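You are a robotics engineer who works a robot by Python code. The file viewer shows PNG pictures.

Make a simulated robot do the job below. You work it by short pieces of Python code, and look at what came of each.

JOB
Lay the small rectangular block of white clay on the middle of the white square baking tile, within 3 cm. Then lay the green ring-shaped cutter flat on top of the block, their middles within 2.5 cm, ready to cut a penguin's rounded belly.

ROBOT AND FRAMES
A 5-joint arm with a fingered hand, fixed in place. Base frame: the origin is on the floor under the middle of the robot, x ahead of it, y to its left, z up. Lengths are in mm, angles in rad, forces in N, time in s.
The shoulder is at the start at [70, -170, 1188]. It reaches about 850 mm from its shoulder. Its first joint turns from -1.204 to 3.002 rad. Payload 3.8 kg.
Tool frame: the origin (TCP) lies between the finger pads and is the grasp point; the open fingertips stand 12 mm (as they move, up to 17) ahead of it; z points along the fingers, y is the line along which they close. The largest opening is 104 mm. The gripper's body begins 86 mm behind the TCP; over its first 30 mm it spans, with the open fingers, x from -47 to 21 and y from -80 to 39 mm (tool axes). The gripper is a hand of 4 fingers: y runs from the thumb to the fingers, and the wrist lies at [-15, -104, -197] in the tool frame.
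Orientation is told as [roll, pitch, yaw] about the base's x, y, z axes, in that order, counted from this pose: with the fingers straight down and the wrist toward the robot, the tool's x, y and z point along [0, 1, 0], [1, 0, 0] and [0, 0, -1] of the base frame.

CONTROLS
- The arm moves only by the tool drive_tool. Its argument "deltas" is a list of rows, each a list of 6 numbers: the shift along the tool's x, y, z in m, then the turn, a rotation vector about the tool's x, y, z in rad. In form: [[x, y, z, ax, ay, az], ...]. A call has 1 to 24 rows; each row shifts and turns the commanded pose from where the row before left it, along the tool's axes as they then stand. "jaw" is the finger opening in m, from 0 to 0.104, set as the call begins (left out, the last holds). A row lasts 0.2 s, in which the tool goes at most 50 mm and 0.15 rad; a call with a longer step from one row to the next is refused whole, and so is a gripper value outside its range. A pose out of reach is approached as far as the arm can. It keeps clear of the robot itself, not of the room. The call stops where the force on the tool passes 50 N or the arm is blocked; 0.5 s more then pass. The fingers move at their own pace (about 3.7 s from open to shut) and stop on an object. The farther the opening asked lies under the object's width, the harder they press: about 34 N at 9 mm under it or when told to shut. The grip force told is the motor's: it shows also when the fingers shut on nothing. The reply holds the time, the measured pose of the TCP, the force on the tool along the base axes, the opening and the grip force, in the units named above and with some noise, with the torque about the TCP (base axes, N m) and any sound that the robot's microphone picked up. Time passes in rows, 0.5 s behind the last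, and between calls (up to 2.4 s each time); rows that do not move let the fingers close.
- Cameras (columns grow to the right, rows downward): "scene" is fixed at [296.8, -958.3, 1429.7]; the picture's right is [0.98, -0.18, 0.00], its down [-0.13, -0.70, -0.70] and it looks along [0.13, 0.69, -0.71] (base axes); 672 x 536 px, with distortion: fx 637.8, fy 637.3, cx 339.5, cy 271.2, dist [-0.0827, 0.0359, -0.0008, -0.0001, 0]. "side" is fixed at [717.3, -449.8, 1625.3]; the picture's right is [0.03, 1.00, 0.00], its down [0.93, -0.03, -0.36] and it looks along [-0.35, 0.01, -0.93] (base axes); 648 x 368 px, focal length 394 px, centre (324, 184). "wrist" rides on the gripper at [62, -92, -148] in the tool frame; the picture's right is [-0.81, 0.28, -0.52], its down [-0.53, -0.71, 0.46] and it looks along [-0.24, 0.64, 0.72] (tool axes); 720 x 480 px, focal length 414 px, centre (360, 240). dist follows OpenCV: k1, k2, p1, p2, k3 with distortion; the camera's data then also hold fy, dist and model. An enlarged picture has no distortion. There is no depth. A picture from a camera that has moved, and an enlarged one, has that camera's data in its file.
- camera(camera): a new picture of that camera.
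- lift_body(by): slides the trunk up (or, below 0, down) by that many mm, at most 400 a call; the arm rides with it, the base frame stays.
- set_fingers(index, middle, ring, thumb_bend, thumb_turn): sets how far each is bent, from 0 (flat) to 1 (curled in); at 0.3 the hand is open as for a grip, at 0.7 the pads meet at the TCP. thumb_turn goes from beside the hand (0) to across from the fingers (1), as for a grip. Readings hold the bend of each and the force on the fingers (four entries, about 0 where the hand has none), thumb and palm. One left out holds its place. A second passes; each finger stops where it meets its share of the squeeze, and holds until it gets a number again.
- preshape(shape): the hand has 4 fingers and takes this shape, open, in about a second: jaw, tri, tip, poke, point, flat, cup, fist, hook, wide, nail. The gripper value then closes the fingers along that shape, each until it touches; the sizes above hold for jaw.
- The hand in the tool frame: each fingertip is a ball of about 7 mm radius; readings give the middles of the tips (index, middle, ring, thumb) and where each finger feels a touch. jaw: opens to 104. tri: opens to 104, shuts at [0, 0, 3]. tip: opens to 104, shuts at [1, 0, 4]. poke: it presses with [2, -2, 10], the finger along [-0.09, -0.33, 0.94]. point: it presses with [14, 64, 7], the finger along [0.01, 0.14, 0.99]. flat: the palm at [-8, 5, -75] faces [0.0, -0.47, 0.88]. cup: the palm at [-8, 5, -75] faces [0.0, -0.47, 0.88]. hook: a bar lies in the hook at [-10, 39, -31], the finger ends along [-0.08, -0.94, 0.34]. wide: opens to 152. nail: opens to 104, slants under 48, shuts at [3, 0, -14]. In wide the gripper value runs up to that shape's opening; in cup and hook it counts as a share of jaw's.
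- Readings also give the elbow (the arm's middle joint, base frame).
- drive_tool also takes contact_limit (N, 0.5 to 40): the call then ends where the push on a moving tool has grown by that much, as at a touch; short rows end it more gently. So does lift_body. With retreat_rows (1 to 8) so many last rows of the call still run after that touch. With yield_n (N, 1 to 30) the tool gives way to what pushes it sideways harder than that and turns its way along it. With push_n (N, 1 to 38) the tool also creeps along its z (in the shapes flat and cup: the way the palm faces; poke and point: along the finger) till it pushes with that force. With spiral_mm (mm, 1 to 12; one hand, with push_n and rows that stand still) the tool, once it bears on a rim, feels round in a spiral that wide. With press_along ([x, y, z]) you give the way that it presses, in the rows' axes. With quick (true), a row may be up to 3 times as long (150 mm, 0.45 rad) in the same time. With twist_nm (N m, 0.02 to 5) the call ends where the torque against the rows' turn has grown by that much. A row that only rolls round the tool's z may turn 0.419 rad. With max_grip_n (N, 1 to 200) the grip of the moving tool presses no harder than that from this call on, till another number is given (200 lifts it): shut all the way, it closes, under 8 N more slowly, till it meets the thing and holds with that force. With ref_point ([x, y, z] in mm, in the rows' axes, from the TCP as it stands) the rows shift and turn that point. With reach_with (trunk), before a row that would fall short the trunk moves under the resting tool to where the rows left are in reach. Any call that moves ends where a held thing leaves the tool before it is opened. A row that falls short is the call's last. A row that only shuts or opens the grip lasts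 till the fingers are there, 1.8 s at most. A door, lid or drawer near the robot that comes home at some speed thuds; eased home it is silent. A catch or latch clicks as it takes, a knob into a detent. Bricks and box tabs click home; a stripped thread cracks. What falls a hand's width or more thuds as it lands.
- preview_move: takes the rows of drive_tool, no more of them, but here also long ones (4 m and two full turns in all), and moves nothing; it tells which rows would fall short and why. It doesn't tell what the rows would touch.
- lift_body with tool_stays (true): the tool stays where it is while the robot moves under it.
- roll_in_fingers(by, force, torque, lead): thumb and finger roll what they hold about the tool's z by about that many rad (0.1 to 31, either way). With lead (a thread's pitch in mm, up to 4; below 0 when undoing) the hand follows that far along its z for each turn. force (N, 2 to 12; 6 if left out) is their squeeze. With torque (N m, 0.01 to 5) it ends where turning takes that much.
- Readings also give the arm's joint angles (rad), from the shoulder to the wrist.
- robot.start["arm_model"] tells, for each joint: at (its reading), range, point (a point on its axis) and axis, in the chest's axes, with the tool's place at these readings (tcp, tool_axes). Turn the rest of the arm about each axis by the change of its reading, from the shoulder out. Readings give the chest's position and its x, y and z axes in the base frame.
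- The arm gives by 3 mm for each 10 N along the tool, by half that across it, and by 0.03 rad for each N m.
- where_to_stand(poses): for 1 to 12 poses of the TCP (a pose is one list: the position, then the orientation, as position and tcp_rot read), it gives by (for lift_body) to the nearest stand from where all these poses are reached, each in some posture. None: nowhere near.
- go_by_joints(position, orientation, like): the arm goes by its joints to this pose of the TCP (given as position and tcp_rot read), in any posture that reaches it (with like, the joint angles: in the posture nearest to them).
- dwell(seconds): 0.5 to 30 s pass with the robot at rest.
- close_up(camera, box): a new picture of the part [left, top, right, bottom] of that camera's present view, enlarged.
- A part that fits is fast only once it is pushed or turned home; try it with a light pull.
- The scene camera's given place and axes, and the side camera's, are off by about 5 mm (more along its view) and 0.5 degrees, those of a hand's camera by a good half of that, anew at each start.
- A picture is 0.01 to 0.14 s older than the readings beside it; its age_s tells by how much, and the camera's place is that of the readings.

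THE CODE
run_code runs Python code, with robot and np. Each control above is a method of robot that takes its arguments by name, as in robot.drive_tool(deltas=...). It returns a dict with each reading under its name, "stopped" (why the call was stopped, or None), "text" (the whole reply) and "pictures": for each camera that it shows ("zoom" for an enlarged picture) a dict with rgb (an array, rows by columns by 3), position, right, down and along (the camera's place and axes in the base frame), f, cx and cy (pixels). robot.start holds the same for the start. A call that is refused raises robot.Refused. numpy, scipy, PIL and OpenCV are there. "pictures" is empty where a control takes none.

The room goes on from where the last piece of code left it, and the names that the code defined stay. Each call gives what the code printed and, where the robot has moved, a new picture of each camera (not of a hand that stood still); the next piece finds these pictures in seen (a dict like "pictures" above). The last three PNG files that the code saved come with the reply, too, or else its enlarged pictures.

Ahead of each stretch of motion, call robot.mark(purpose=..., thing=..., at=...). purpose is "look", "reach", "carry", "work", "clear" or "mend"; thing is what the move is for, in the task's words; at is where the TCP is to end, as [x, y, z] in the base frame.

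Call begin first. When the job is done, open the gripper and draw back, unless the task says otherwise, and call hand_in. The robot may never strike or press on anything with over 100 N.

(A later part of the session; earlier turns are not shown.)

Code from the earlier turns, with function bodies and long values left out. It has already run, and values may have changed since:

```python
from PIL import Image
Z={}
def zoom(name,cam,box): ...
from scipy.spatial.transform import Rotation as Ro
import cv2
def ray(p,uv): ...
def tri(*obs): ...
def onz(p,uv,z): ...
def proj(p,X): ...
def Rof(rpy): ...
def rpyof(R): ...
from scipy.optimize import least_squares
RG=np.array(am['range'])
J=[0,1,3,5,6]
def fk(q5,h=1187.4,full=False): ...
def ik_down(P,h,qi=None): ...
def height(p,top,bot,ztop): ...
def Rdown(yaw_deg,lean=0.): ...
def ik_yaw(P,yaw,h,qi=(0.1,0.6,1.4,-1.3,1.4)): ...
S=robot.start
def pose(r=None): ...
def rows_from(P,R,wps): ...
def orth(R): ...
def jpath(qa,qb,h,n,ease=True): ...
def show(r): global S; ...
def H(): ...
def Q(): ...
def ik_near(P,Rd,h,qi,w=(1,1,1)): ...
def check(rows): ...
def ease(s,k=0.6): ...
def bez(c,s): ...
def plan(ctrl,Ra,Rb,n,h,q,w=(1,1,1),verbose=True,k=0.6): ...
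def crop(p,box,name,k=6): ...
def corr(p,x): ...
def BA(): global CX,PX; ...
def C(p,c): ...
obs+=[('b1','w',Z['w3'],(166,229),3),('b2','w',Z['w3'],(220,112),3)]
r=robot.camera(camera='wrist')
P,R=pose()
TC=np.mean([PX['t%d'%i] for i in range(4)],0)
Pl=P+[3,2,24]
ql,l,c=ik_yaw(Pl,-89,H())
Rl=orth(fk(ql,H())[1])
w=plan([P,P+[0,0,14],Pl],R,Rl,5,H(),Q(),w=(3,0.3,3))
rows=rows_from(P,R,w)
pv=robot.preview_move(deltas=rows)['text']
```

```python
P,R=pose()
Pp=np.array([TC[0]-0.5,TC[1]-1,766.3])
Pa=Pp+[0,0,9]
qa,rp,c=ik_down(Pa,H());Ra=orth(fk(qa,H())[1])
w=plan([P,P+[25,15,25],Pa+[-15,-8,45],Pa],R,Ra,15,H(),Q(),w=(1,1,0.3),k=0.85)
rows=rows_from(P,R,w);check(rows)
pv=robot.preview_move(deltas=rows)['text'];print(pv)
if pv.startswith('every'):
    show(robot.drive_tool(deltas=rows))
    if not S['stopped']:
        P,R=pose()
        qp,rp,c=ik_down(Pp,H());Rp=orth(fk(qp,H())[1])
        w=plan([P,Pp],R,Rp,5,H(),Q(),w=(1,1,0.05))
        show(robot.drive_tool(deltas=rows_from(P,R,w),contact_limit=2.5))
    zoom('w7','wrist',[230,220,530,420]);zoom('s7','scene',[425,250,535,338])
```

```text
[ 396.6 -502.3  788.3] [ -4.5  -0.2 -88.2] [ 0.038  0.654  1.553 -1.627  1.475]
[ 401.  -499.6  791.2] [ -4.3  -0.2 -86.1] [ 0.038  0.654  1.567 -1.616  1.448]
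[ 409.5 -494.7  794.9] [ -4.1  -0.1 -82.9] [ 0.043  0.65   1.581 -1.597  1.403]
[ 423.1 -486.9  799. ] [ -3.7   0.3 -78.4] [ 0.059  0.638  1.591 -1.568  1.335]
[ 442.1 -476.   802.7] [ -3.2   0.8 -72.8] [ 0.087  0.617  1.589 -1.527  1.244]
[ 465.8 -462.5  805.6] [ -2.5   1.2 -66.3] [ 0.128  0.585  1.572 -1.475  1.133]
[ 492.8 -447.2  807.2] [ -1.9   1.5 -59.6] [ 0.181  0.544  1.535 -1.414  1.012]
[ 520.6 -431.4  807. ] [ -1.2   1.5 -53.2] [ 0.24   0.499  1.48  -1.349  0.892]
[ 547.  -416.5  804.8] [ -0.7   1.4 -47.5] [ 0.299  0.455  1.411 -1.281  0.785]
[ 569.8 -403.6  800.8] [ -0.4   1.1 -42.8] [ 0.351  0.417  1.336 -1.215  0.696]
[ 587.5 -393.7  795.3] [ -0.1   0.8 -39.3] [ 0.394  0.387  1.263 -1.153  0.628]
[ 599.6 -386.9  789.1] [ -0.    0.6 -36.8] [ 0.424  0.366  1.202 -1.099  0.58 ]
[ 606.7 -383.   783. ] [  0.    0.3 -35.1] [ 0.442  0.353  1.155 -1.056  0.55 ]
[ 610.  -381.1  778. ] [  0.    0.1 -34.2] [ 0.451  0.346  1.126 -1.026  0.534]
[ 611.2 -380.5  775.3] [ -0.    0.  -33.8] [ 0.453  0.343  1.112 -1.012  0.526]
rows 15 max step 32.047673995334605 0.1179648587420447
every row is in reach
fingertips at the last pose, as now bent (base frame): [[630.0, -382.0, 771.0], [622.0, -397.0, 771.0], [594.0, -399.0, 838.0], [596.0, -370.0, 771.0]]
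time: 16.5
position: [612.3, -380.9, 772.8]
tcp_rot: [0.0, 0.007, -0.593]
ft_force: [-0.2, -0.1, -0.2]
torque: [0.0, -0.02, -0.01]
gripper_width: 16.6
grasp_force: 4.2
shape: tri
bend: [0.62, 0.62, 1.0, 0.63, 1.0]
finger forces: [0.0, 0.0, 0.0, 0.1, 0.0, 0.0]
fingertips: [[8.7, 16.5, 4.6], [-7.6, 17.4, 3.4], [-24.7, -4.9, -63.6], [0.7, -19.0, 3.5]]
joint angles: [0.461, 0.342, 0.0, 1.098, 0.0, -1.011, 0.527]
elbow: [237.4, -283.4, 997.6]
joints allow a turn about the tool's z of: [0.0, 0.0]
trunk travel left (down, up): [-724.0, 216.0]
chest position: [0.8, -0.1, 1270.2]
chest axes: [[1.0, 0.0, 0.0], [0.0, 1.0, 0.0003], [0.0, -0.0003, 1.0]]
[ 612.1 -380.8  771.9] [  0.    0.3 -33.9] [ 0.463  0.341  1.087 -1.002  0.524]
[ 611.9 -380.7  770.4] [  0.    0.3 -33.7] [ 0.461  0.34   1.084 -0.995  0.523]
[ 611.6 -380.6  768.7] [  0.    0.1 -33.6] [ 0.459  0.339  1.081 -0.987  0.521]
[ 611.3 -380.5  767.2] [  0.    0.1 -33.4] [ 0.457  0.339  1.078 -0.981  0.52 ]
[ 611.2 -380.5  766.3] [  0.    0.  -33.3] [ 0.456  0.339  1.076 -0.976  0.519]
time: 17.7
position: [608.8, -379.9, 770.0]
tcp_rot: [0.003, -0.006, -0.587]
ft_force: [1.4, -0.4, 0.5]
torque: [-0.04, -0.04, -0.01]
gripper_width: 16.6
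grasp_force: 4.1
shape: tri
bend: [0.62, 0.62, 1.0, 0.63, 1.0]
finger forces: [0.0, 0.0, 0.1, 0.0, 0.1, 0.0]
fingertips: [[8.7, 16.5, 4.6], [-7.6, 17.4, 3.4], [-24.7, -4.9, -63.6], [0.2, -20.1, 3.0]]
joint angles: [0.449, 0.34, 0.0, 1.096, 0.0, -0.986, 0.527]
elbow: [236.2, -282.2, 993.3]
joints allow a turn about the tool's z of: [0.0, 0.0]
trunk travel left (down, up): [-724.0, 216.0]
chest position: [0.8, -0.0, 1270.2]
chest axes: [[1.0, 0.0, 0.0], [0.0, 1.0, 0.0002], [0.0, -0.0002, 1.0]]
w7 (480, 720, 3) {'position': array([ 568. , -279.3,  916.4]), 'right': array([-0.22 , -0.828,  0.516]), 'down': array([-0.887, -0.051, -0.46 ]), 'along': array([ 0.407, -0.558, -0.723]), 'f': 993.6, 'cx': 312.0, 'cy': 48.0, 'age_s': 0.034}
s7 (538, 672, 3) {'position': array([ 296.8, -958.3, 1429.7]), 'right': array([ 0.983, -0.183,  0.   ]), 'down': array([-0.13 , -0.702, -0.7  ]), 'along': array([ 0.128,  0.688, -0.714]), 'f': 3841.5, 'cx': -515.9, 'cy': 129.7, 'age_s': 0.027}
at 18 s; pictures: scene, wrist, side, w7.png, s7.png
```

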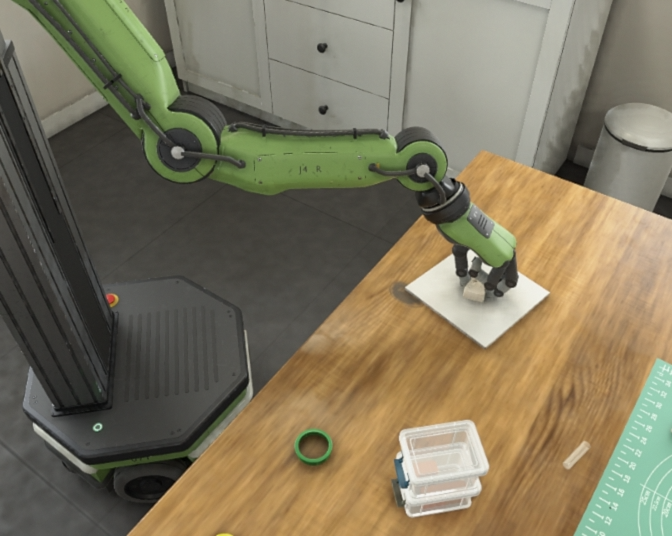

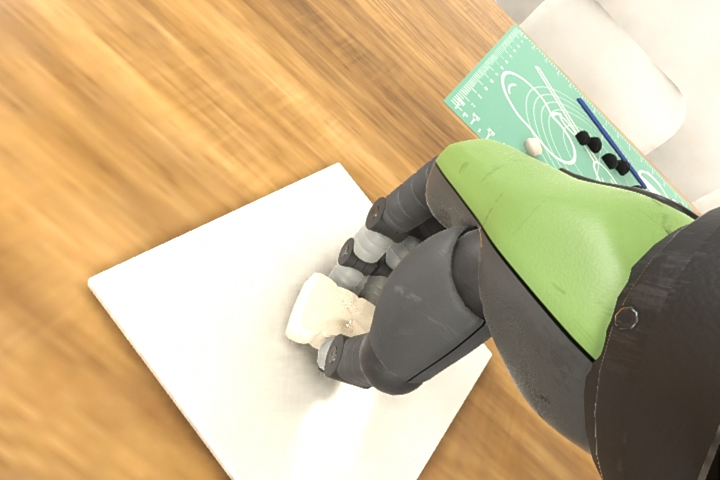

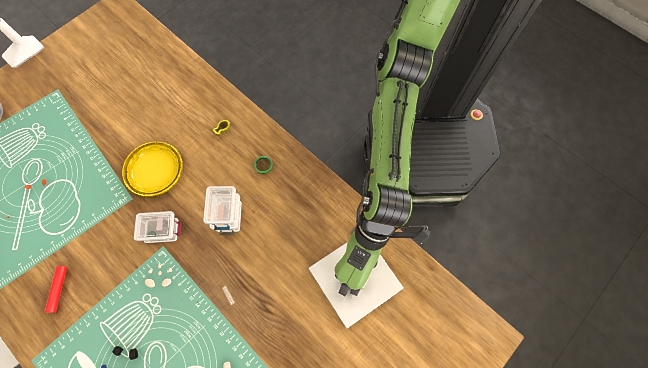

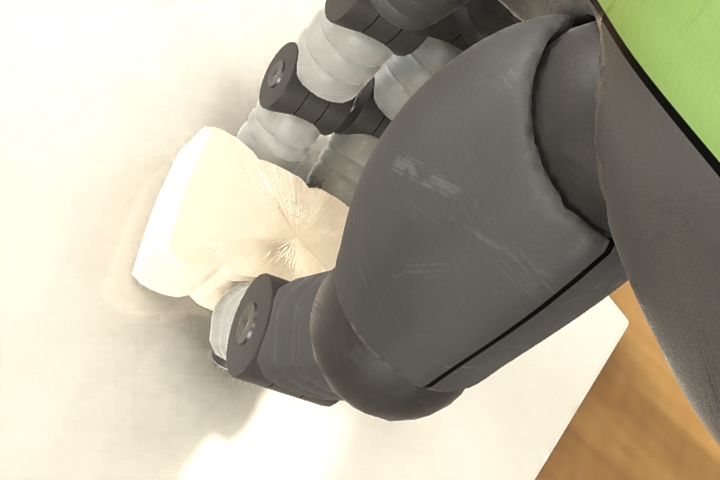

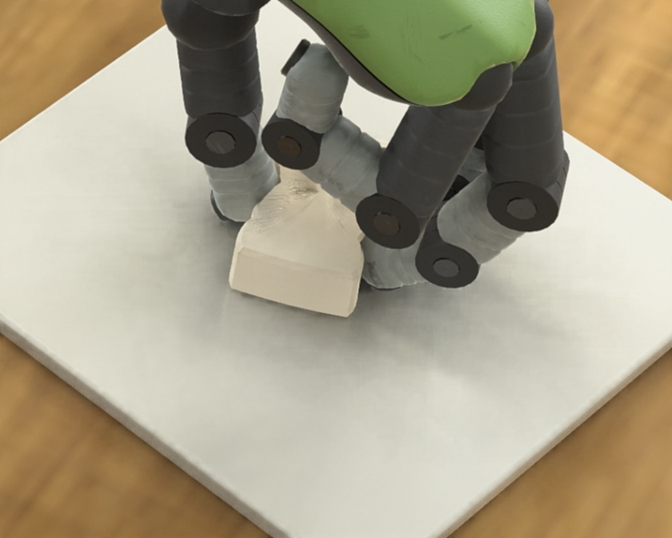

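```python
P,R=pose()
d=R.T@np.array([0.3,0,-1.1])/1000
show(robot.drive_tool(deltas=[[float(d[0]),float(d[1]),float(d[2]),0,0,-0.001]]*3,contact_limit=2.5))
zoom('w7','wrist',[230,220,530,420]);zoom('s7','scene',[425,250,535,338])
```

```text
time: 18.6
position: [608.9, -380.0, 769.9]
tcp_rot: [0.002, -0.006, -0.582]
ft_force: [-0.5, 0.5, 0.8]
torque: [-0.01, -0.02, 0.01]
gripper_width: 17.3
grasp_force: 3.9
shape: tri
bend: [0.62, 0.62, 1.0, 0.63, 1.0]
finger forces: [0.0, 0.0, 0.1, 0.0, 0.0, 0.1]
fingertips: [[8.7, 16.5, 4.6], [-7.6, 17.4, 3.4], [-24.7, -4.9, -63.6], [0.2, -20.1, 3.0]]
joint angles: [0.449, 0.34, 0.0, 1.094, 0.0, -0.983, 0.522]
elbow: [236.2, -282.2, 993.3]
joints allow a turn about the tool's z of: [0.0, 0.0]
trunk travel left (down, up): [-723.0, 217.0]
chest position: [0.6, 0.1, 1270.2]
chest axes: [[1.0, 0.0, 0.0002], [0.0, 1.0, 0.0001], [-0.0002, -0.0001, 1.0]]
stopped in row 2: the force on the tool changed by as much as was asked; the commanded pose now lies on the row's line, as far along as the tool got
w7 (480, 720, 3) {'position': array([ 566.3, -278.6,  915.3]), 'right': array([-0.219, -0.828,  0.517]), 'down': array([-0.886, -0.054, -0.461]), 'along': array([ 0.41 , -0.558, -0.721]), 'f': 993.6, 'cx': 312.0, 'cy': 48.0, 'age_s': 0.032}
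s7 (538, 672, 3) {'position': array([ 296.8, -958.3, 1429.7]), 'right': array([ 0.983, -0.183,  0.   ]), 'down': array([-0.13 , -0.702, -0.7  ]), 'along': array([ 0.128,  0.688, -0.714]), 'f': 3841.5, 'cx': -515.9, 'cy': 129.7, 'age_s': 0.025}
at 19 s; pictures: scene, wrist, side, w7.png, s7.png
```

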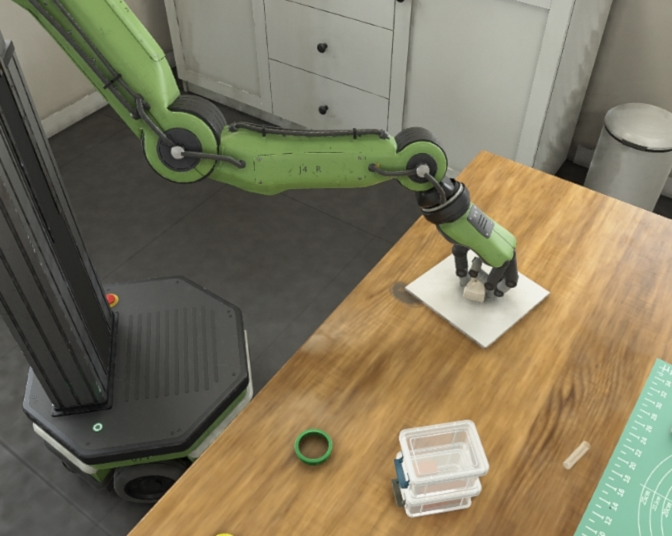

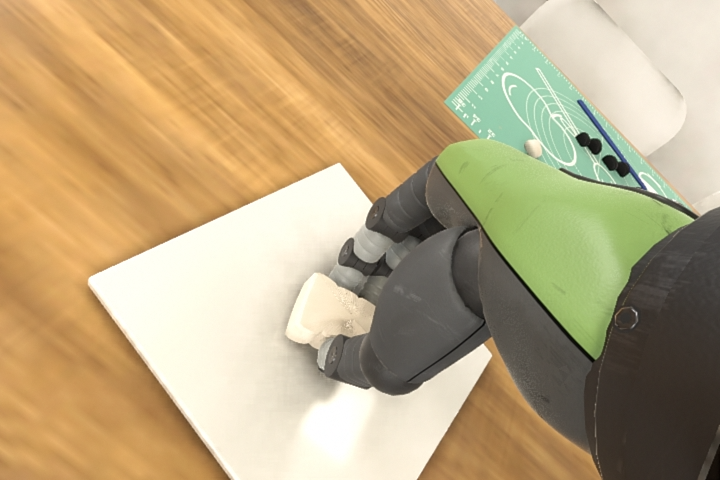

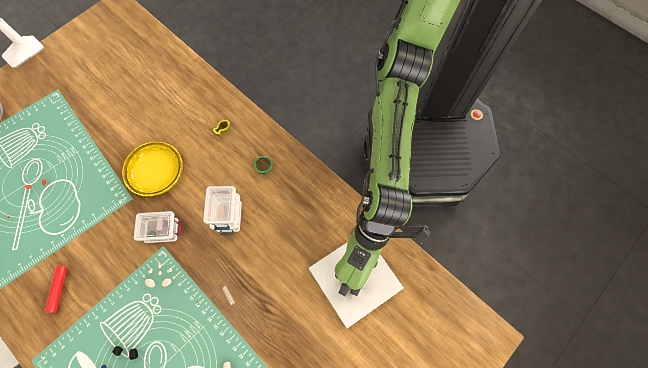

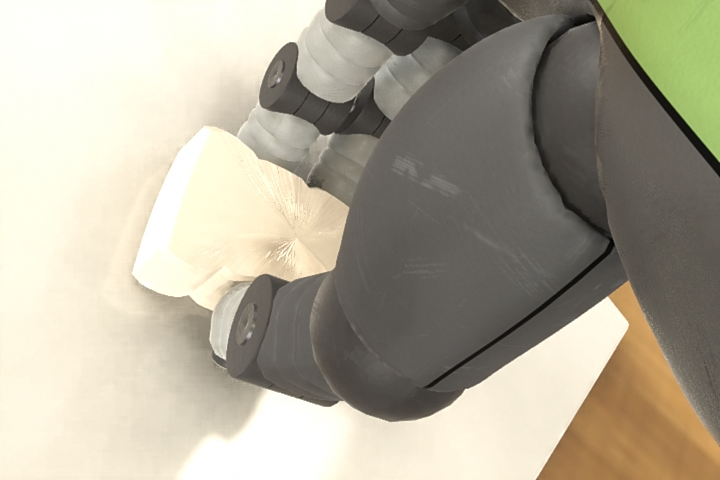

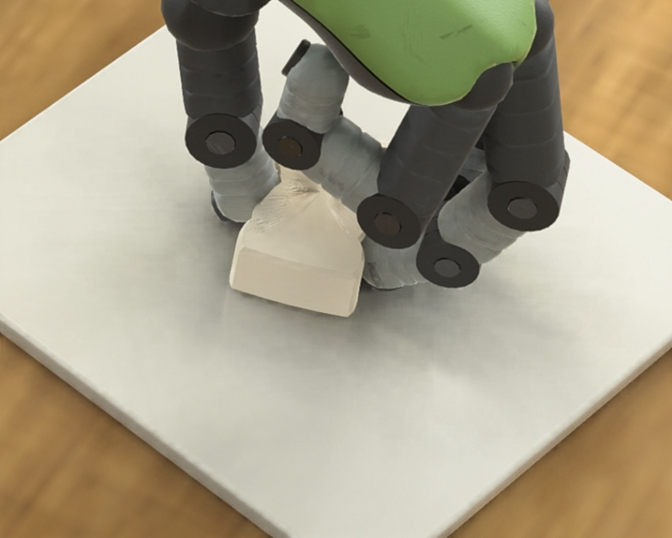

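```python
P,R=pose();Prel,Rrel=P.copy(),R.copy()
robot.mark(purpose='clear',thing='block of white clay',at=[float(P[0]),float(P[1]),float(P[2]+110)])
show(robot.drive_tool(deltas=[[0,0,0,0,0,0]],jaw=0.062))
zoom('w8','wrist',[230,220,530,420]);zoom('s8','scene',[425,250,535,338])
```

```text
time: 19.8
position: [611.0, -380.5, 768.7]
tcp_rot: [0.002, -0.006, -0.582]
ft_force: [0.0, -0.9, 0.7]
mean force: [-0.13, -0.29, 0.28]
torque: [-0.02, -0.03, 0.03]
gripper_width: 64.3
grasp_force: 0.0
shape: tri
bend: [0.46, 0.46, 0.95, 0.45, 1.0]
finger forces: [0.1, 0.1, 0.0, 0.0, 0.0, 0.0]
fingertips: [[9.4, 38.4, 4.4], [-8.2, 38.1, 4.4], [-25.1, -6.9, -54.9], [0.2, -39.1, 3.1]]
joint angles: [0.449, 0.34, 0.0, 1.094, 0.0, -0.983, 0.522]
elbow: [236.2, -282.2, 993.3]
joints allow a turn about the tool's z of: [0.0, 0.0]
trunk travel left (down, up): [-723.0, 217.0]
chest position: [0.9, -0.1, 1270.2]
chest axes: [[1.0, 0.0, -0.0001], [0.0, 1.0, 0.0002], [0.0001, -0.0002, 1.0]]
w8 (480, 720, 3) {'position': array([ 566.4, -278.8,  914.8]), 'right': array([-0.219, -0.828,  0.517]), 'down': array([-0.886, -0.054, -0.461]), 'along': array([ 0.41 , -0.558, -0.721]), 'f': 993.6, 'cx': 312.0, 'cy': 48.0, 'age_s': 0.031}
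s8 (538, 672, 3) {'position': array([ 296.8, -958.3, 1429.7]), 'right': array([ 0.983, -0.183,  0.   ]), 'down': array([-0.13 , -0.702, -0.7  ]), 'along': array([ 0.128,  0.688, -0.714]), 'f': 3841.5, 'cx': -515.9, 'cy': 129.7, 'age_s': 0.024}
at 20 s; pictures: scene, wrist, side, w8.png, s8.png
```

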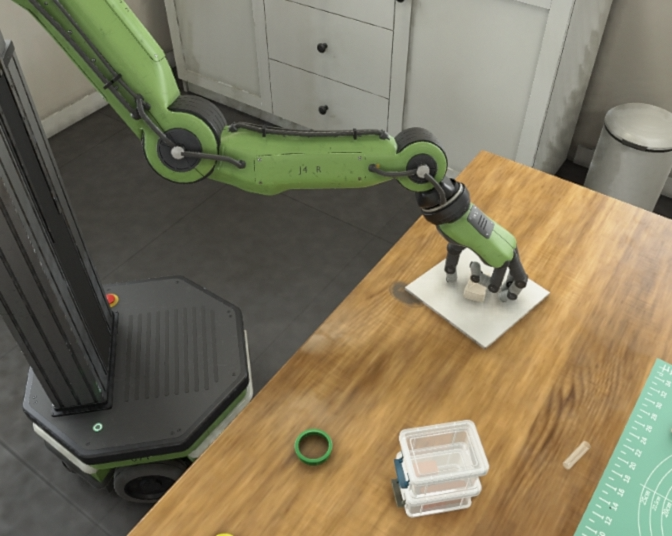

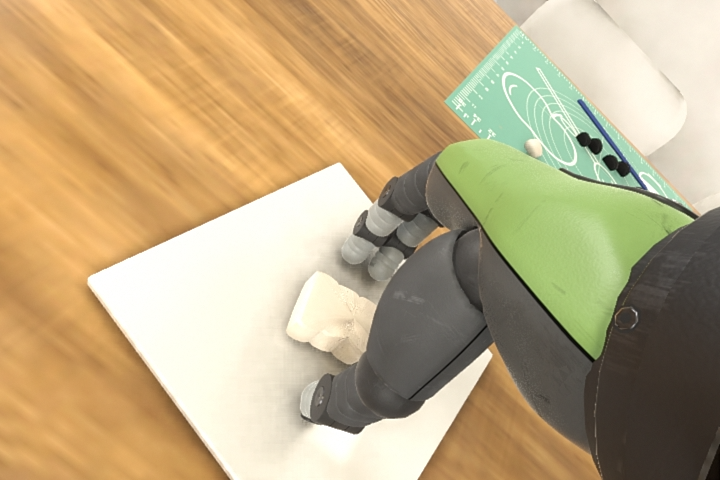

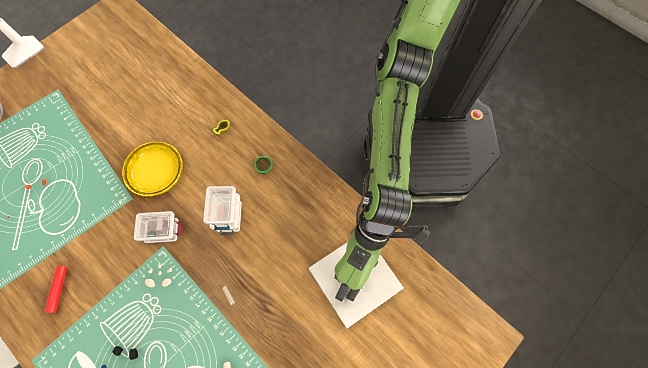

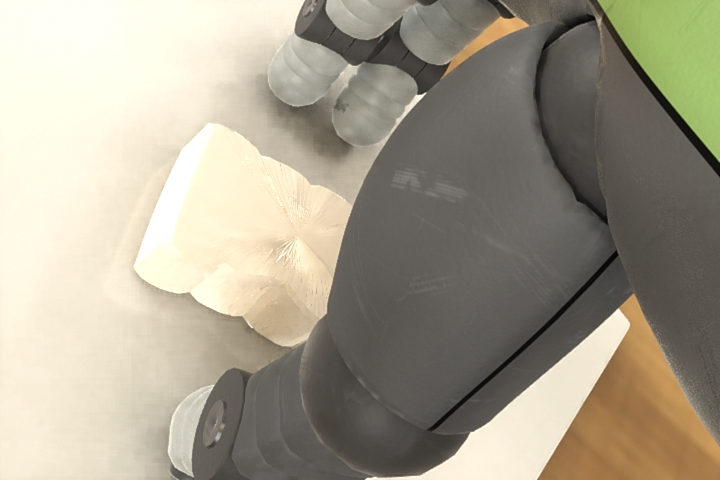

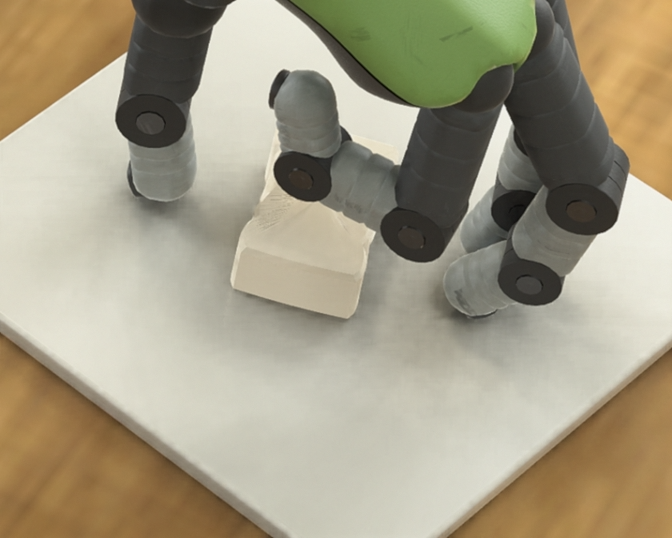

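```python
RC,e=tri((C(Z['s_br'],'s'),(236,403.5)),(C(Z['d_br'],'d'),(218.5,127.5)));print(RC,e)
for h in [1370,1375,1380,1385,1390]:
    print(h,'ring',*ik_down(np.array([RC[0],RC[1],762]),h))
    for yaw in (-75,-80,-85,-90):print('   ',yaw,*ik_yaw(np.array([RC[0],RC[1],762]),yaw,h))
    print(h,'tile',*ik_down(np.array([611,-380,782]),h))
```

```text
[ 339.183 -587.852  760.719] [np.float64(0.18760107863018596), np.float64(0.18760107863003161)]
1370 ring [ 0.02   0.646  0.985 -1.021  1.586] [  0.      0.    -91.929] 1.912441437711786e-05
    -75 [-0.001  0.654  1.001 -0.943  1.286] [-0.    -7.319 -0.   ] 0.0
    -80 [ 0.011  0.651  0.992 -0.972  1.367] [-0.    -5.529 -0.   ] 0.0
    -85 [ 0.019  0.648  0.985 -0.997  1.452] [-0.    -3.547  0.   ] 0.0
    -90 [ 0.022  0.646  0.983 -1.017  1.545] [-0.    -1.157  0.   ] 0.0
1370 tile [ 0.581  0.295  0.562 -0.559  0.416] [  0.      0.    -28.909] 1.91244143766864e-05
1375 ring [ 0.007  0.645  0.976 -0.962  1.54 ] [  0.      0.    -88.108] 1.9124414376274544e-05
    -75 [-0.001  0.65   0.981 -0.909  1.297] [-0.    -6.233 -0.   ] 0.0
    -80 [ 0.007  0.648  0.975 -0.934  1.383] [-0.    -4.216  0.   ] 0.0
    -85 [ 0.01   0.646  0.973 -0.955  1.475] [-0.    -1.852  0.   ] 0.0
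    -90 [ 0.001  0.646  0.982 -0.962  1.586] [-0.    1.48  0.  ] 0.0
1375 tile [ 0.603  0.292  0.501 -0.519  0.406] [  0.      0.    -28.618] 1.912441437669932e-05
1380 ring [-0.001  0.644  0.961 -0.906  1.499] [  0.      0.    -84.798] 1.9124414376892383e-05
    -75 [-0.     0.646  0.96  -0.873  1.309] [-0.    -5.101 -0.   ] 0.0
    -80 [ 0.003  0.644  0.958 -0.894  1.4  ] [-0.    -2.797  0.   ] 0.0
    -85 [-0.001  0.644  0.962 -0.906  1.503] [-0.     0.146  0.   ] 0.0
    -90 [-0.05   0.652  0.998 -0.864  1.672] [ 0.05   6.758 -0.003] 0.04
1380 tile [ 0.633  0.289  0.424 -0.469  0.393] [  0.      0.    -28.297] 1.9124414375862933e-05
1385 ring [-0.004  0.641  0.942 -0.854  1.46 ] [  0.      0.    -81.895] 1.912441437648041e-05
    -75 [ 0.     0.642  0.938 -0.835  1.32 ] [-0.    -3.918  0.   ] 0.0
    -80 [-0.001  0.641  0.939 -0.851  1.419] [-0.    -1.241  0.   ] 0.0
    -85 [-0.018  0.643  0.953 -0.848  1.54 ] [-0.     2.736  0.   ] 0.0
    -90 [-0.04   0.646  0.97  -0.841  1.668] [ 0.34   6.983 -0.024] 1.94
1385 tile [ 0.684  0.286  0.302 -0.395  0.372] [  0.      0.    -27.879] 1.91244143766864e-05
1390 ring [-0.004  0.638  0.919 -0.804  1.424] [  0.      0.    -79.327] 1.9124414376686483e-05
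    -75 [ 0.001  0.637  0.914 -0.795  1.332] [-0.    -2.676  0.   ] 0.0
    -80 [-0.006  0.638  0.92  -0.804  1.44 ] [-0.     0.503  0.   ] 0.0
    -85 [-0.063  0.648  0.955 -0.738  1.626] [ 0.024  8.26  -0.002] 0.01
    -90 [-0.029  0.64   0.942 -0.817  1.663] [ 0.629  7.227 -0.046] 6.62
1390 tile [ 0.73   0.284  0.192 -0.325  0.355] [  0.014  -0.107 -27.47 ] 2.5384703780430673
at 20 s; pictures: none, as the robot has not moved
```

```python
show(robot.lift_body(by=107))
W9=robot.camera(camera='wrist')['pictures']['wrist']
c=proj(W9,[611,-380,765]);print(c)
zoom('w9','wrist',[int(c[0]-75),int(c[1]-50),int(c[0]+75),int(c[1]+50)])
P,R=pose();P9,R9=P,R
Ph=np.array([RC[0],RC[1],792.])
qh,l,c=ik_yaw(Ph,-86,H());print(qh,l,c);Rh=orth(fk(qh,H())[1])
w=plan([P,[500,-440,865],[365,-540,835],Ph],R,Rh,14,H(),Q(),w=(1,1,0.5),k=0.8)
rows=rows_from(P,R,w);check(rows)
pv=robot.preview_move(deltas=rows)['text'];print(pv)
if pv.startswith('every') and not S['stopped']:
    robot.mark(purpose='reach',thing='green ring-shaped cutter',at=[float(RC[0]),float(RC[1]),762.0])
    show(robot.drive_tool(deltas=rows));CMD=w[-1]
    W10=robot.camera(camera='wrist')['pictures']['wrist']
    zoom('w10','wrist',[230,220,530,420])
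    zoom('s10','scene',[425,250,535,338])
```

```text
time: 21.6
position: [610.4, -381.4, 874.5]
tcp_rot: [0.002, -0.006, -0.582]
ft_force: [-0.2, 0.0, 0.2]
torque: [-0.03, 0.0, 0.0]
gripper_width: 64.3
grasp_force: 0.2
shape: tri
bend: [0.46, 0.46, 0.95, 0.45, 1.0]
finger forces: [0.0, 0.0, 0.1, 0.0, 0.0, 0.0]
fingertips: [[9.4, 38.4, 4.4], [-8.2, 38.1, 4.4], [-25.1, -6.9, -54.9], [0.2, -39.1, 3.1]]
joint angles: [0.449, 0.34, 0.0, 1.091, 0.0, -0.977, 0.522]
elbow: [235.1, -284.6, 1101.0]
trunk travel left (down, up): [-830.0, 110.0]
chest position: [0.1, -0.9, 1377.2]
chest axes: [[1.0, 0.0, -0.0003], [0.0, 1.0, 0.0004], [0.0003, -0.0004, 1.0]]
[264.793 376.811]
w9 (480, 720, 3) {'position': array([ 567.7, -280. , 1021.8]), 'right': array([-0.218, -0.828,  0.517]), 'down': array([-0.886, -0.055, -0.461]), 'along': array([ 0.41 , -0.559, -0.721]), 'f': 1987.2, 'cx': 820.8, 'cy': -412.8, 'age_s': 0.035}
[ 0.052  0.661  1.035 -1.162  1.386] [-0.    -9.236 -0.   ] 0.0
[ 601.8 -386.   873.7] [ -0.   -0.2 -34.5] [ 0.424  0.353  1.121 -0.995  0.547]
[ 585.9 -394.8  872.1] [ -0.3   0.1 -36.7] [ 0.38   0.375  1.175 -1.026  0.593]
[ 563.9 -407.6  869.4] [ -0.8   0.5 -39.8] [ 0.323  0.406  1.238 -1.064  0.658]
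[ 536.9 -424.2  865.6] [ -1.5   0.8 -43.8] [ 0.256  0.446  1.3   -1.104  0.741]
[ 506.4 -443.8  860.3] [ -2.3   1.  -48.6] [ 0.185  0.492  1.351 -1.141  0.84 ]
[ 474.5 -465.7  853.7] [ -3.4   1.1 -54. ] [ 0.117  0.54   1.383 -1.171  0.949]
[ 443.1 -488.7  845.8] [ -4.5   0.9 -59.7] [ 0.057  0.584  1.391 -1.193  1.058]
[ 414.2 -511.3  836.9] [ -5.7   0.5 -65.4] [ 0.011  0.62   1.373 -1.206  1.158]
[ 389.4 -532.2  827.5] [ -6.7   0.1 -70.7] [-0.016  0.646  1.333 -1.21   1.241]
[ 369.8 -550.5  817.9] [ -7.6  -0.2 -75.4] [-0.022  0.66   1.274 -1.206  1.303]
[ 355.6 -565.4  809. ] [ -8.3  -0.4 -79.4] [-0.011  0.666  1.204 -1.197  1.344]
[ 346.5 -576.6  801.2] [ -8.8  -0.3 -82.6] [ 0.012  0.666  1.133 -1.185  1.369]
[ 341.4 -584.   795.3] [ -9.1  -0.1 -84.8] [ 0.036  0.663  1.072 -1.171  1.381]
[ 339.2 -587.9  792. ] [ -9.2  -0.  -86. ] [ 0.052  0.661  1.035 -1.162  1.386]
rows 14 max step 39.67390560691587 0.10122595805692633
every row is in reach
fingertips at the last pose, as now bent (base frame): [[351.0, -625.0, 789.0], [334.0, -626.0, 792.0], [323.0, -581.0, 853.0], [336.0, -548.0, 792.0]]
time: 25.0
position: [338.9, -587.0, 794.0]
tcp_rot: [-0.16, -0.002, -1.5]
ft_force: [-0.4, 0.3, 1.0]
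torque: [-0.04, -0.02, 0.03]
gripper_width: 64.3
grasp_force: 0.0
shape: tri
bend: [0.46, 0.46, 0.95, 0.45, 1.0]
finger forces: [0.1, 0.0, 0.1, 0.1, 0.0, 0.1]
fingertips: [[9.4, 38.4, 4.4], [-8.2, 38.1, 4.4], [-25.1, -6.9, -54.9], [0.2, -39.1, 3.1]]
joint angles: [0.047, 0.663, 0.0, 1.049, 0.0, -1.169, 1.388]
elbow: [111.4, -381.3, 1111.7]
joints allow a turn about the tool's z of: [0.0, 0.0]
trunk travel left (down, up): [-830.0, 110.0]
chest position: [-0.3, -0.7, 1377.2]
chest axes: [[1.0, 0.0, 0.0], [0.0, 1.0, 0.0002], [0.0, -0.0002, 1.0]]
w10 (480, 720, 3) {'position': array([ 417.2, -489.6,  929.6]), 'right': array([-0.695, -0.326,  0.641]), 'down': array([-0.65 ,  0.666, -0.366]), 'along': array([-0.308, -0.671, -0.674]), 'f': 993.6, 'cx': 312.0, 'cy': 48.0, 'age_s': 0.023}
s10 (538, 672, 3) {'position': array([ 296.8, -958.3, 1429.7]), 'right': array([ 0.983, -0.183,  0.   ]), 'down': array([-0.13 , -0.702, -0.7  ]), 'along': array([ 0.128,  0.688, -0.714]), 'f': 3841.5, 'cx': -515.9, 'cy': 129.7, 'age_s': 0.016}
at 25 s; pictures: scene, wrist, side, w9.png, w10.png, s10.png
```

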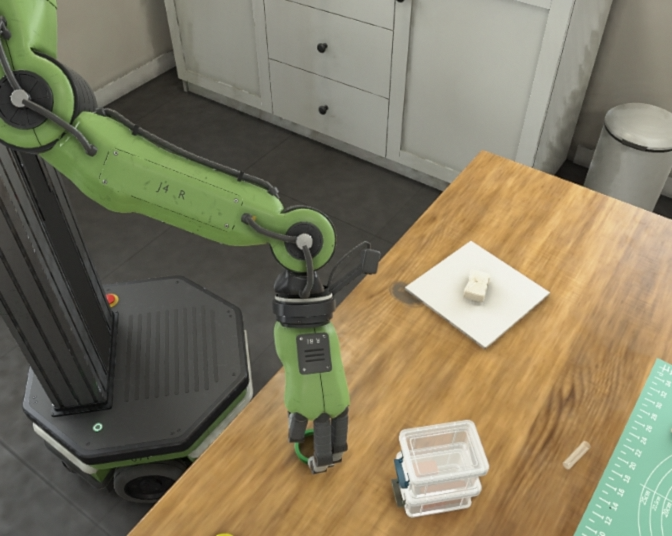

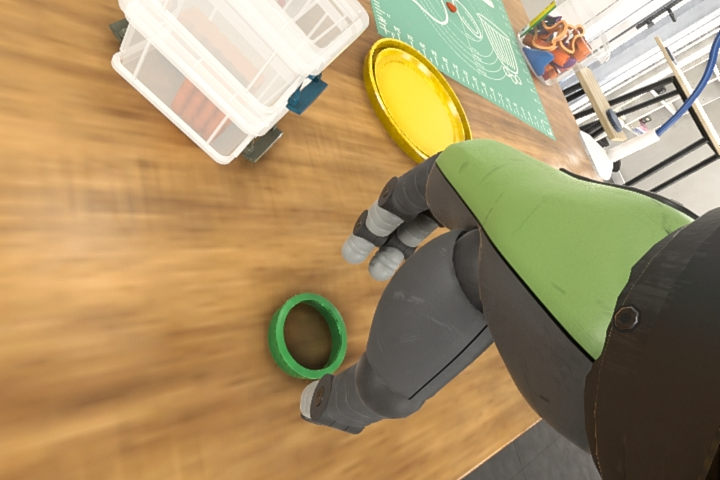

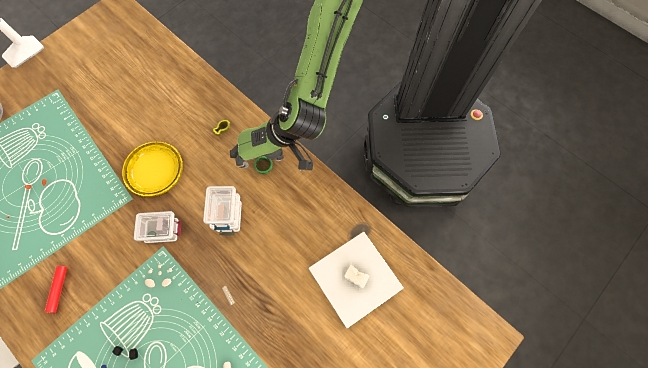

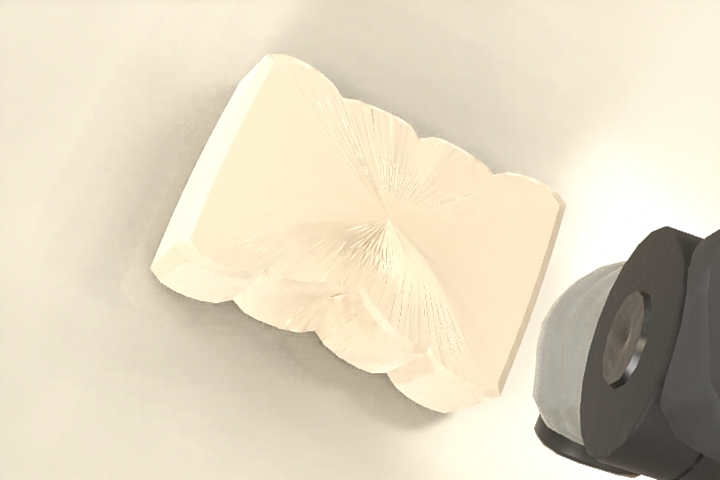

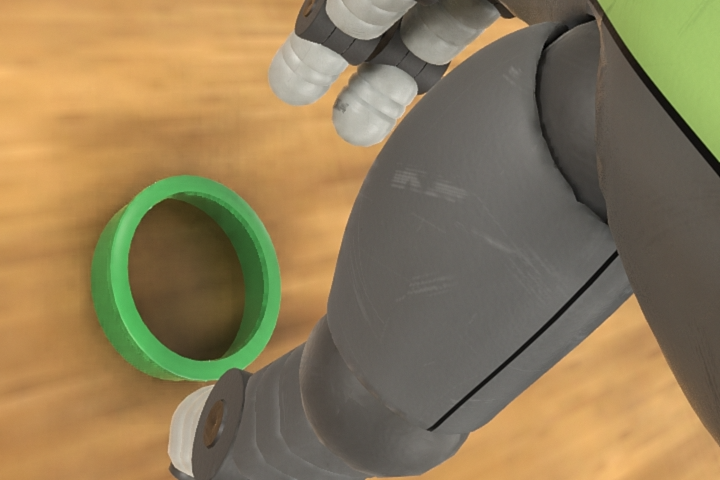

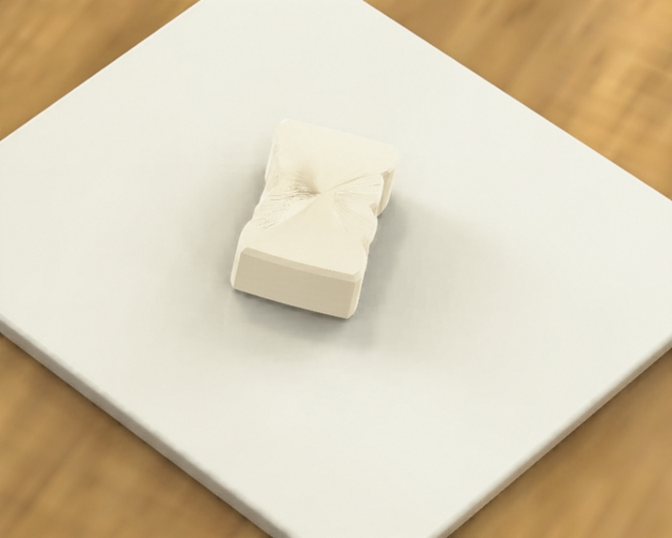

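```python
def circ(c,r,n=90):
    a=np.linspace(0,2*np.pi,n);return np.array(c)+np.c_[r*np.cos(a),r*np.sin(a),0*a]
def overlay(p,cam,curves,name):
    im=p['rgb'].copy()
    for cu in curves:
        u=proj(C(p,cam),cu);cv2.polylines(im,[(u*16).astype(np.int32)],False,(255,0,0),1,cv2.LINE_AA,4)
    Image.fromarray(im).save(name)
def fitc(p,uvs,z):
    X=np.array([onz(p,u,z) for u in uvs])[:,:2]
    r=least_squares(lambda x:np.linalg.norm(X-x[:2],axis=1)-x[2],np.r_[X.mean(0),20]);return r.x,r.fun
uv=[(185,175),(230,187),(265,230),(281,290),(268,342),(190,374),(140,344),(111,265),(122,215),(150,184)]
for z in (759,761,763):print(z,fitc(C(Z['w10'],'w'),uv,z))
overlay(Z['w10'],'w',[circ(RC,22.1),circ(RC,17.9),circ(RC-[0,0,10],21.5)],'o1.png')
zoom('d10','side',[326,258,388,294])
```

```text
759 (array([ 338.571, -589.018,   21.711]), array([-0.258,  0.181, -0.421,  0.173,  0.392, -0.42 , -0.014,  0.11 ,  0.167,  0.09 ]))
761 (array([ 339.491, -587.836,   21.464]), array([-0.255,  0.179, -0.417,  0.171,  0.387, -0.415, -0.014,  0.109,  0.166,  0.088]))
763 (array([ 340.41 , -586.653,   21.217]), array([-0.252,  0.177, -0.412,  0.169,  0.383, -0.41 , -0.014,  0.108,  0.164,  0.087]))
d10 (368, 648, 3) {'position': array([ 717.3, -449.8, 1625.3]), 'right': array([0.03, 1.  , 0.  ]), 'down': array([ 0.934, -0.028, -0.355]), 'along': array([-0.355,  0.011, -0.935]), 'f': 4024.4, 'cx': -13.3, 'cy': -756.4, 'age_s': 0.023}
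at 25 s; pictures: o1.png, d10.png
```

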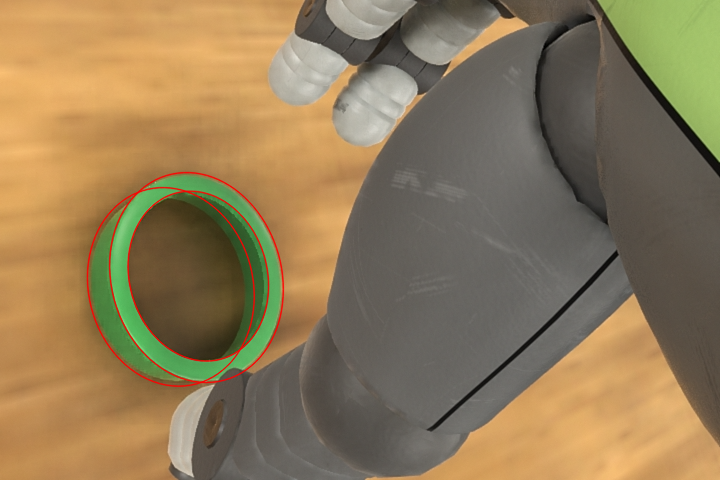

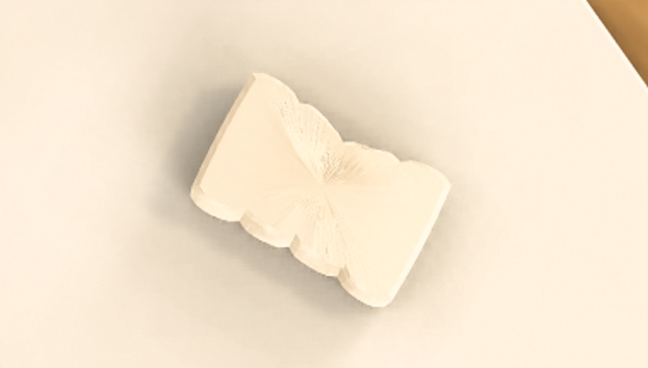

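```python
def ik_up(P,up_tool,h,qi):
    # pose in which the tool-frame vector up_tool points straight up
    def f(q):
        p,R=fk(q,h);return np.r_[p-P,300*(orth(R)@up_tool-[0,0,1])]
    r=least_squares(f,qi,bounds=(RG[J,0],RG[J,1]));return r.x,orth(fk(r.x,h)[1]),r.cost
Rt=Rdown(-87)@Ro.from_rotvec([np.radians(-1.2),0,0]).as_matrix()
UP=Rt.T@[0,0,1]
Pg=np.array([339.2,-588.0,761.0])
qg,Rg,c=ik_up(Pg,UP,H(),Q());print(qg,np.degrees(rpyof(Rg)),c)
P,R=CMD
w=plan([P,Pg+[0,0,8],Pg],R,Rg,8,H(),Q(),w=(3,1,1),k=0.6)
rows=rows_from(P,R,w);check(rows)
pv=robot.preview_move(deltas=rows)['text'];print(pv)
if pv.startswith('every'):
    show(robot.drive_tool(deltas=rows,contact_limit=4));CMD=w[-1]
    zoom('w11','wrist',[230,220,530,420]);zoom('d11','side',[228,143,298,183])
```

```text
[-0.056  0.66   1.007 -0.822  1.425] [  0.     -1.2   -76.932] 2.8779329867072853e-26
[ 339.2 -587.9  788.6] [ -8.5  -0.  -85.3] [ 0.044  0.66   1.032 -1.135  1.389]
[ 339.2 -587.9  783.7] [ -7.4  -0.1 -84.2] [ 0.031  0.659  1.027 -1.093  1.393]
[ 339.2 -587.9  778.1] [ -6.1  -0.2 -82.9] [ 0.015  0.657  1.022 -1.042  1.399]
[ 339.2 -588.   772.8] [ -4.6  -0.4 -81.4] [-0.002  0.657  1.016 -0.987  1.405]
[ 339.2 -588.   768.2] [ -3.1  -0.6 -80. ] [-0.019  0.657  1.012 -0.933  1.411]
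[ 339.2 -588.   764.7] [ -1.8  -0.8 -78.7] [-0.035  0.657  1.009 -0.885  1.417]
[ 339.2 -588.   762.3] [ -0.7  -1.1 -77.6] [-0.048  0.659  1.008 -0.847  1.422]
[ 339.2 -588.   761. ] [ -0.   -1.2 -76.9] [-0.056  0.66   1.007 -0.822  1.425]
rows 8 max step 5.551079397455484 0.036565083723750585
every row is in reach
fingertips at the last pose, as now bent (base frame): [[357.0, -622.0, 760.0], [340.0, -626.0, 760.0], [313.0, -585.0, 819.0], [331.0, -550.0, 760.0]]
time: 27.1
position: [340.1, -587.7, 763.9]
tcp_rot: [-0.003, -0.022, -1.339]
ft_force: [-0.1, 0.8, 0.0]
torque: [0.02, -0.02, -0.02]
gripper_width: 64.3
grasp_force: 0.0
shape: tri
bend: [0.46, 0.46, 0.95, 0.45, 1.0]
finger forces: [0.0, 0.0, 0.0, 0.0, 0.1, 0.0]
fingertips: [[9.4, 38.4, 4.4], [-8.2, 38.1, 4.4], [-25.1, -6.9, -54.9], [0.2, -39.1, 3.1]]
joint angles: [-0.063, 0.663, 0.0, 1.026, 0.0, -0.836, 1.424]
elbow: [82.2, -382.7, 1107.3]
joints allow a turn about the tool's z of: [0.0, 0.0]
trunk travel left (down, up): [-830.0, 110.0]
chest position: [-0.2, -0.8, 1377.2]
chest axes: [[1.0, 0.0, -0.0001], [0.0, 1.0, 0.0003], [0.0001, -0.0003, 1.0]]
w11 (480, 720, 3) {'position': array([ 379.3, -481. ,  909.1]), 'right': array([-0.726, -0.442,  0.528]), 'down': array([-0.682,  0.559, -0.471]), 'along': array([-0.087, -0.702, -0.707]), 'f': 993.6, 'cx': 312.0, 'cy': 48.0, 'age_s': 0.033}
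d11 (368, 648, 3) {'position': array([ 717.3, -449.8, 1625.3]), 'right': array([0.03, 1.  , 0.  ]), 'down': array([ 0.934, -0.028, -0.355]), 'along': array([-0.355,  0.011, -0.935]), 'f': 3621.9, 'cx': 885.2, 'cy': 377.2, 'age_s': 0.033}
at 27 s; pictures: scene, wrist, side, w11.png, d11.png
```

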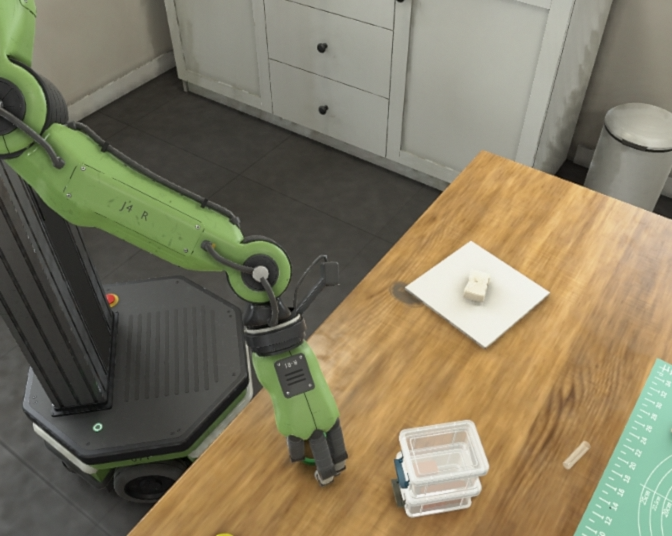

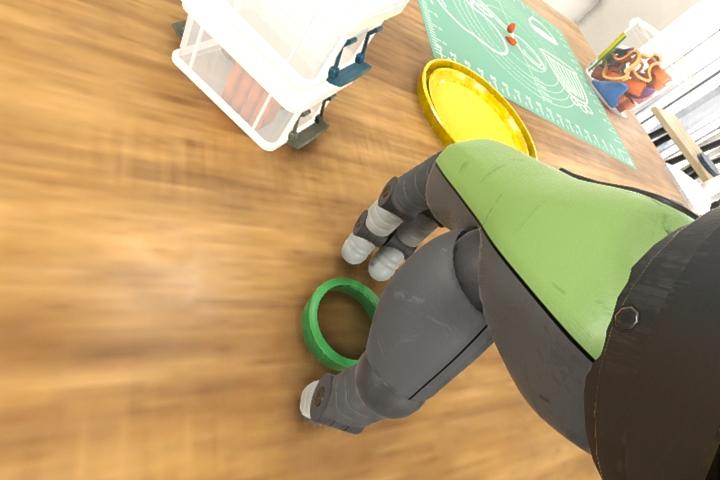

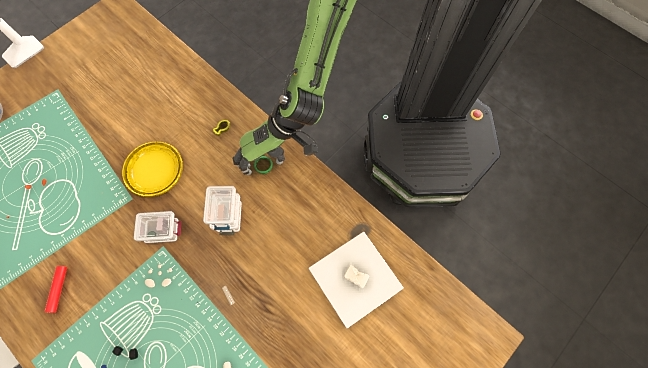

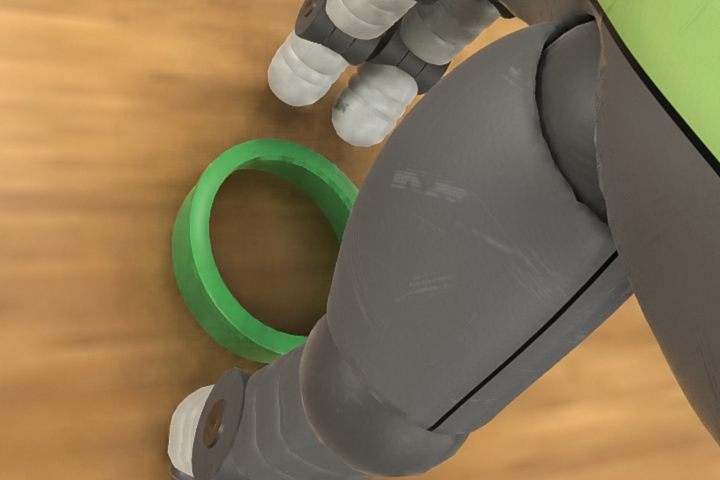

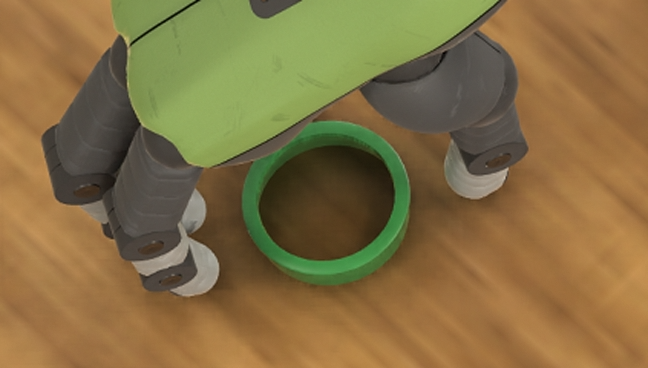

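```python
show(robot.lift_body(by=-3,contact_limit=4))
if S['position'][2]<762.6:
    show(robot.drive_tool(deltas=[[0,0,0,0,0,0]],jaw=0.032,max_grip_n=5))
zoom('w12','wrist',[230,220,530,420]);zoom('d12','side',[228,143,298,183])
```

```text
time: 28.1
position: [341.8, -587.4, 762.1]
tcp_rot: [-0.006, -0.021, -1.34]
ft_force: [-0.5, -0.1, 7.1]
torque: [0.31, 0.1, 0.06]
gripper_width: 62.8
grasp_force: 0.1
shape: tri
bend: [0.46, 0.46, 0.95, 0.46, 1.0]
finger forces: [0.0, 0.0, 0.0, 0.0, 7.4, 0.1]
fingertips: [[9.4, 38.4, 4.4], [-8.2, 38.1, 4.4], [-25.1, -6.9, -54.9], [-2.6, -37.6, 2.9]]
touch: [-, -, -, [2.1, -43.1, 11.9]]
joint angles: [-0.051, 0.658, 0.0, 1.009, 0.0, -0.829, 1.414]
elbow: [86.1, -374.7, 1109.8]
trunk travel left (down, up): [-830.0, 110.0]
chest position: [-0.7, 0.3, 1378.2]
chest axes: [[1.0, -0.0002, 0.0006], [0.0002, 1.0, -0.0003], [-0.0006, 0.0003, 1.0]]
stopped: the force on the tool changed by as much as was asked; the commanded pose is now the measured one
time: 29.6
position: [342.3, -581.2, 761.9]
tcp_rot: [-0.006, -0.016, -1.335]
ft_force: [-2.4, 2.2, 15.2]
mean force: [-2.47, 2.23, 12.65]
torque: [0.59, 0.21, 0.09]
gripper_width: 36.9
grasp_force: 5.4
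shape: tri
bend: [0.61, 0.6, 0.99, 0.54, 1.0]
finger forces: [0.3, 1.6, 0.1, 0.1, 17.4, 0.1]
fingertips: [[7.1, 18.5, 3.5], [-9.2, 20.4, 2.9], [-24.8, -7.0, -61.5], [-4.0, -34.0, 2.8]]
touch: [-, [-6.8, 14.9, 3.9], -, [-1.1, -37.0, 10.6]]
joint angles: [-0.044, 0.649, 0.0, 1.007, 0.0, -0.834, 1.407]
elbow: [86.1, -375.6, 1104.5]
joints allow a turn about the tool's z of: [0.0, 0.0]
trunk travel left (down, up): [-830.0, 110.0]
chest position: [-2.3, 1.7, 1378.1]
chest axes: [[1.0, 0.0, 0.0015], [0.0, 1.0, -0.002], [-0.0015, 0.002, 1.0]]
w12 (480, 720, 3) {'position': array([ 381.3, -475. ,  907.7]), 'right': array([-0.724, -0.447,  0.525]), 'down': array([-0.684,  0.562, -0.465]), 'along': array([-0.088, -0.696, -0.713]), 'f': 993.6, 'cx': 312.0, 'cy': 48.0, 'age_s': 0.043}
d12 (368, 648, 3) {'position': array([ 717.3, -449.8, 1625.3]), 'right': array([0.03, 1.  , 0.  ]), 'down': array([ 0.934, -0.028, -0.355]), 'along': array([-0.355,  0.011, -0.935]), 'f': 3621.9, 'cx': 885.2, 'cy': 377.2, 'age_s': 0.043}
at 30 s; pictures: scene, wrist, side, w12.png, d12.png
```

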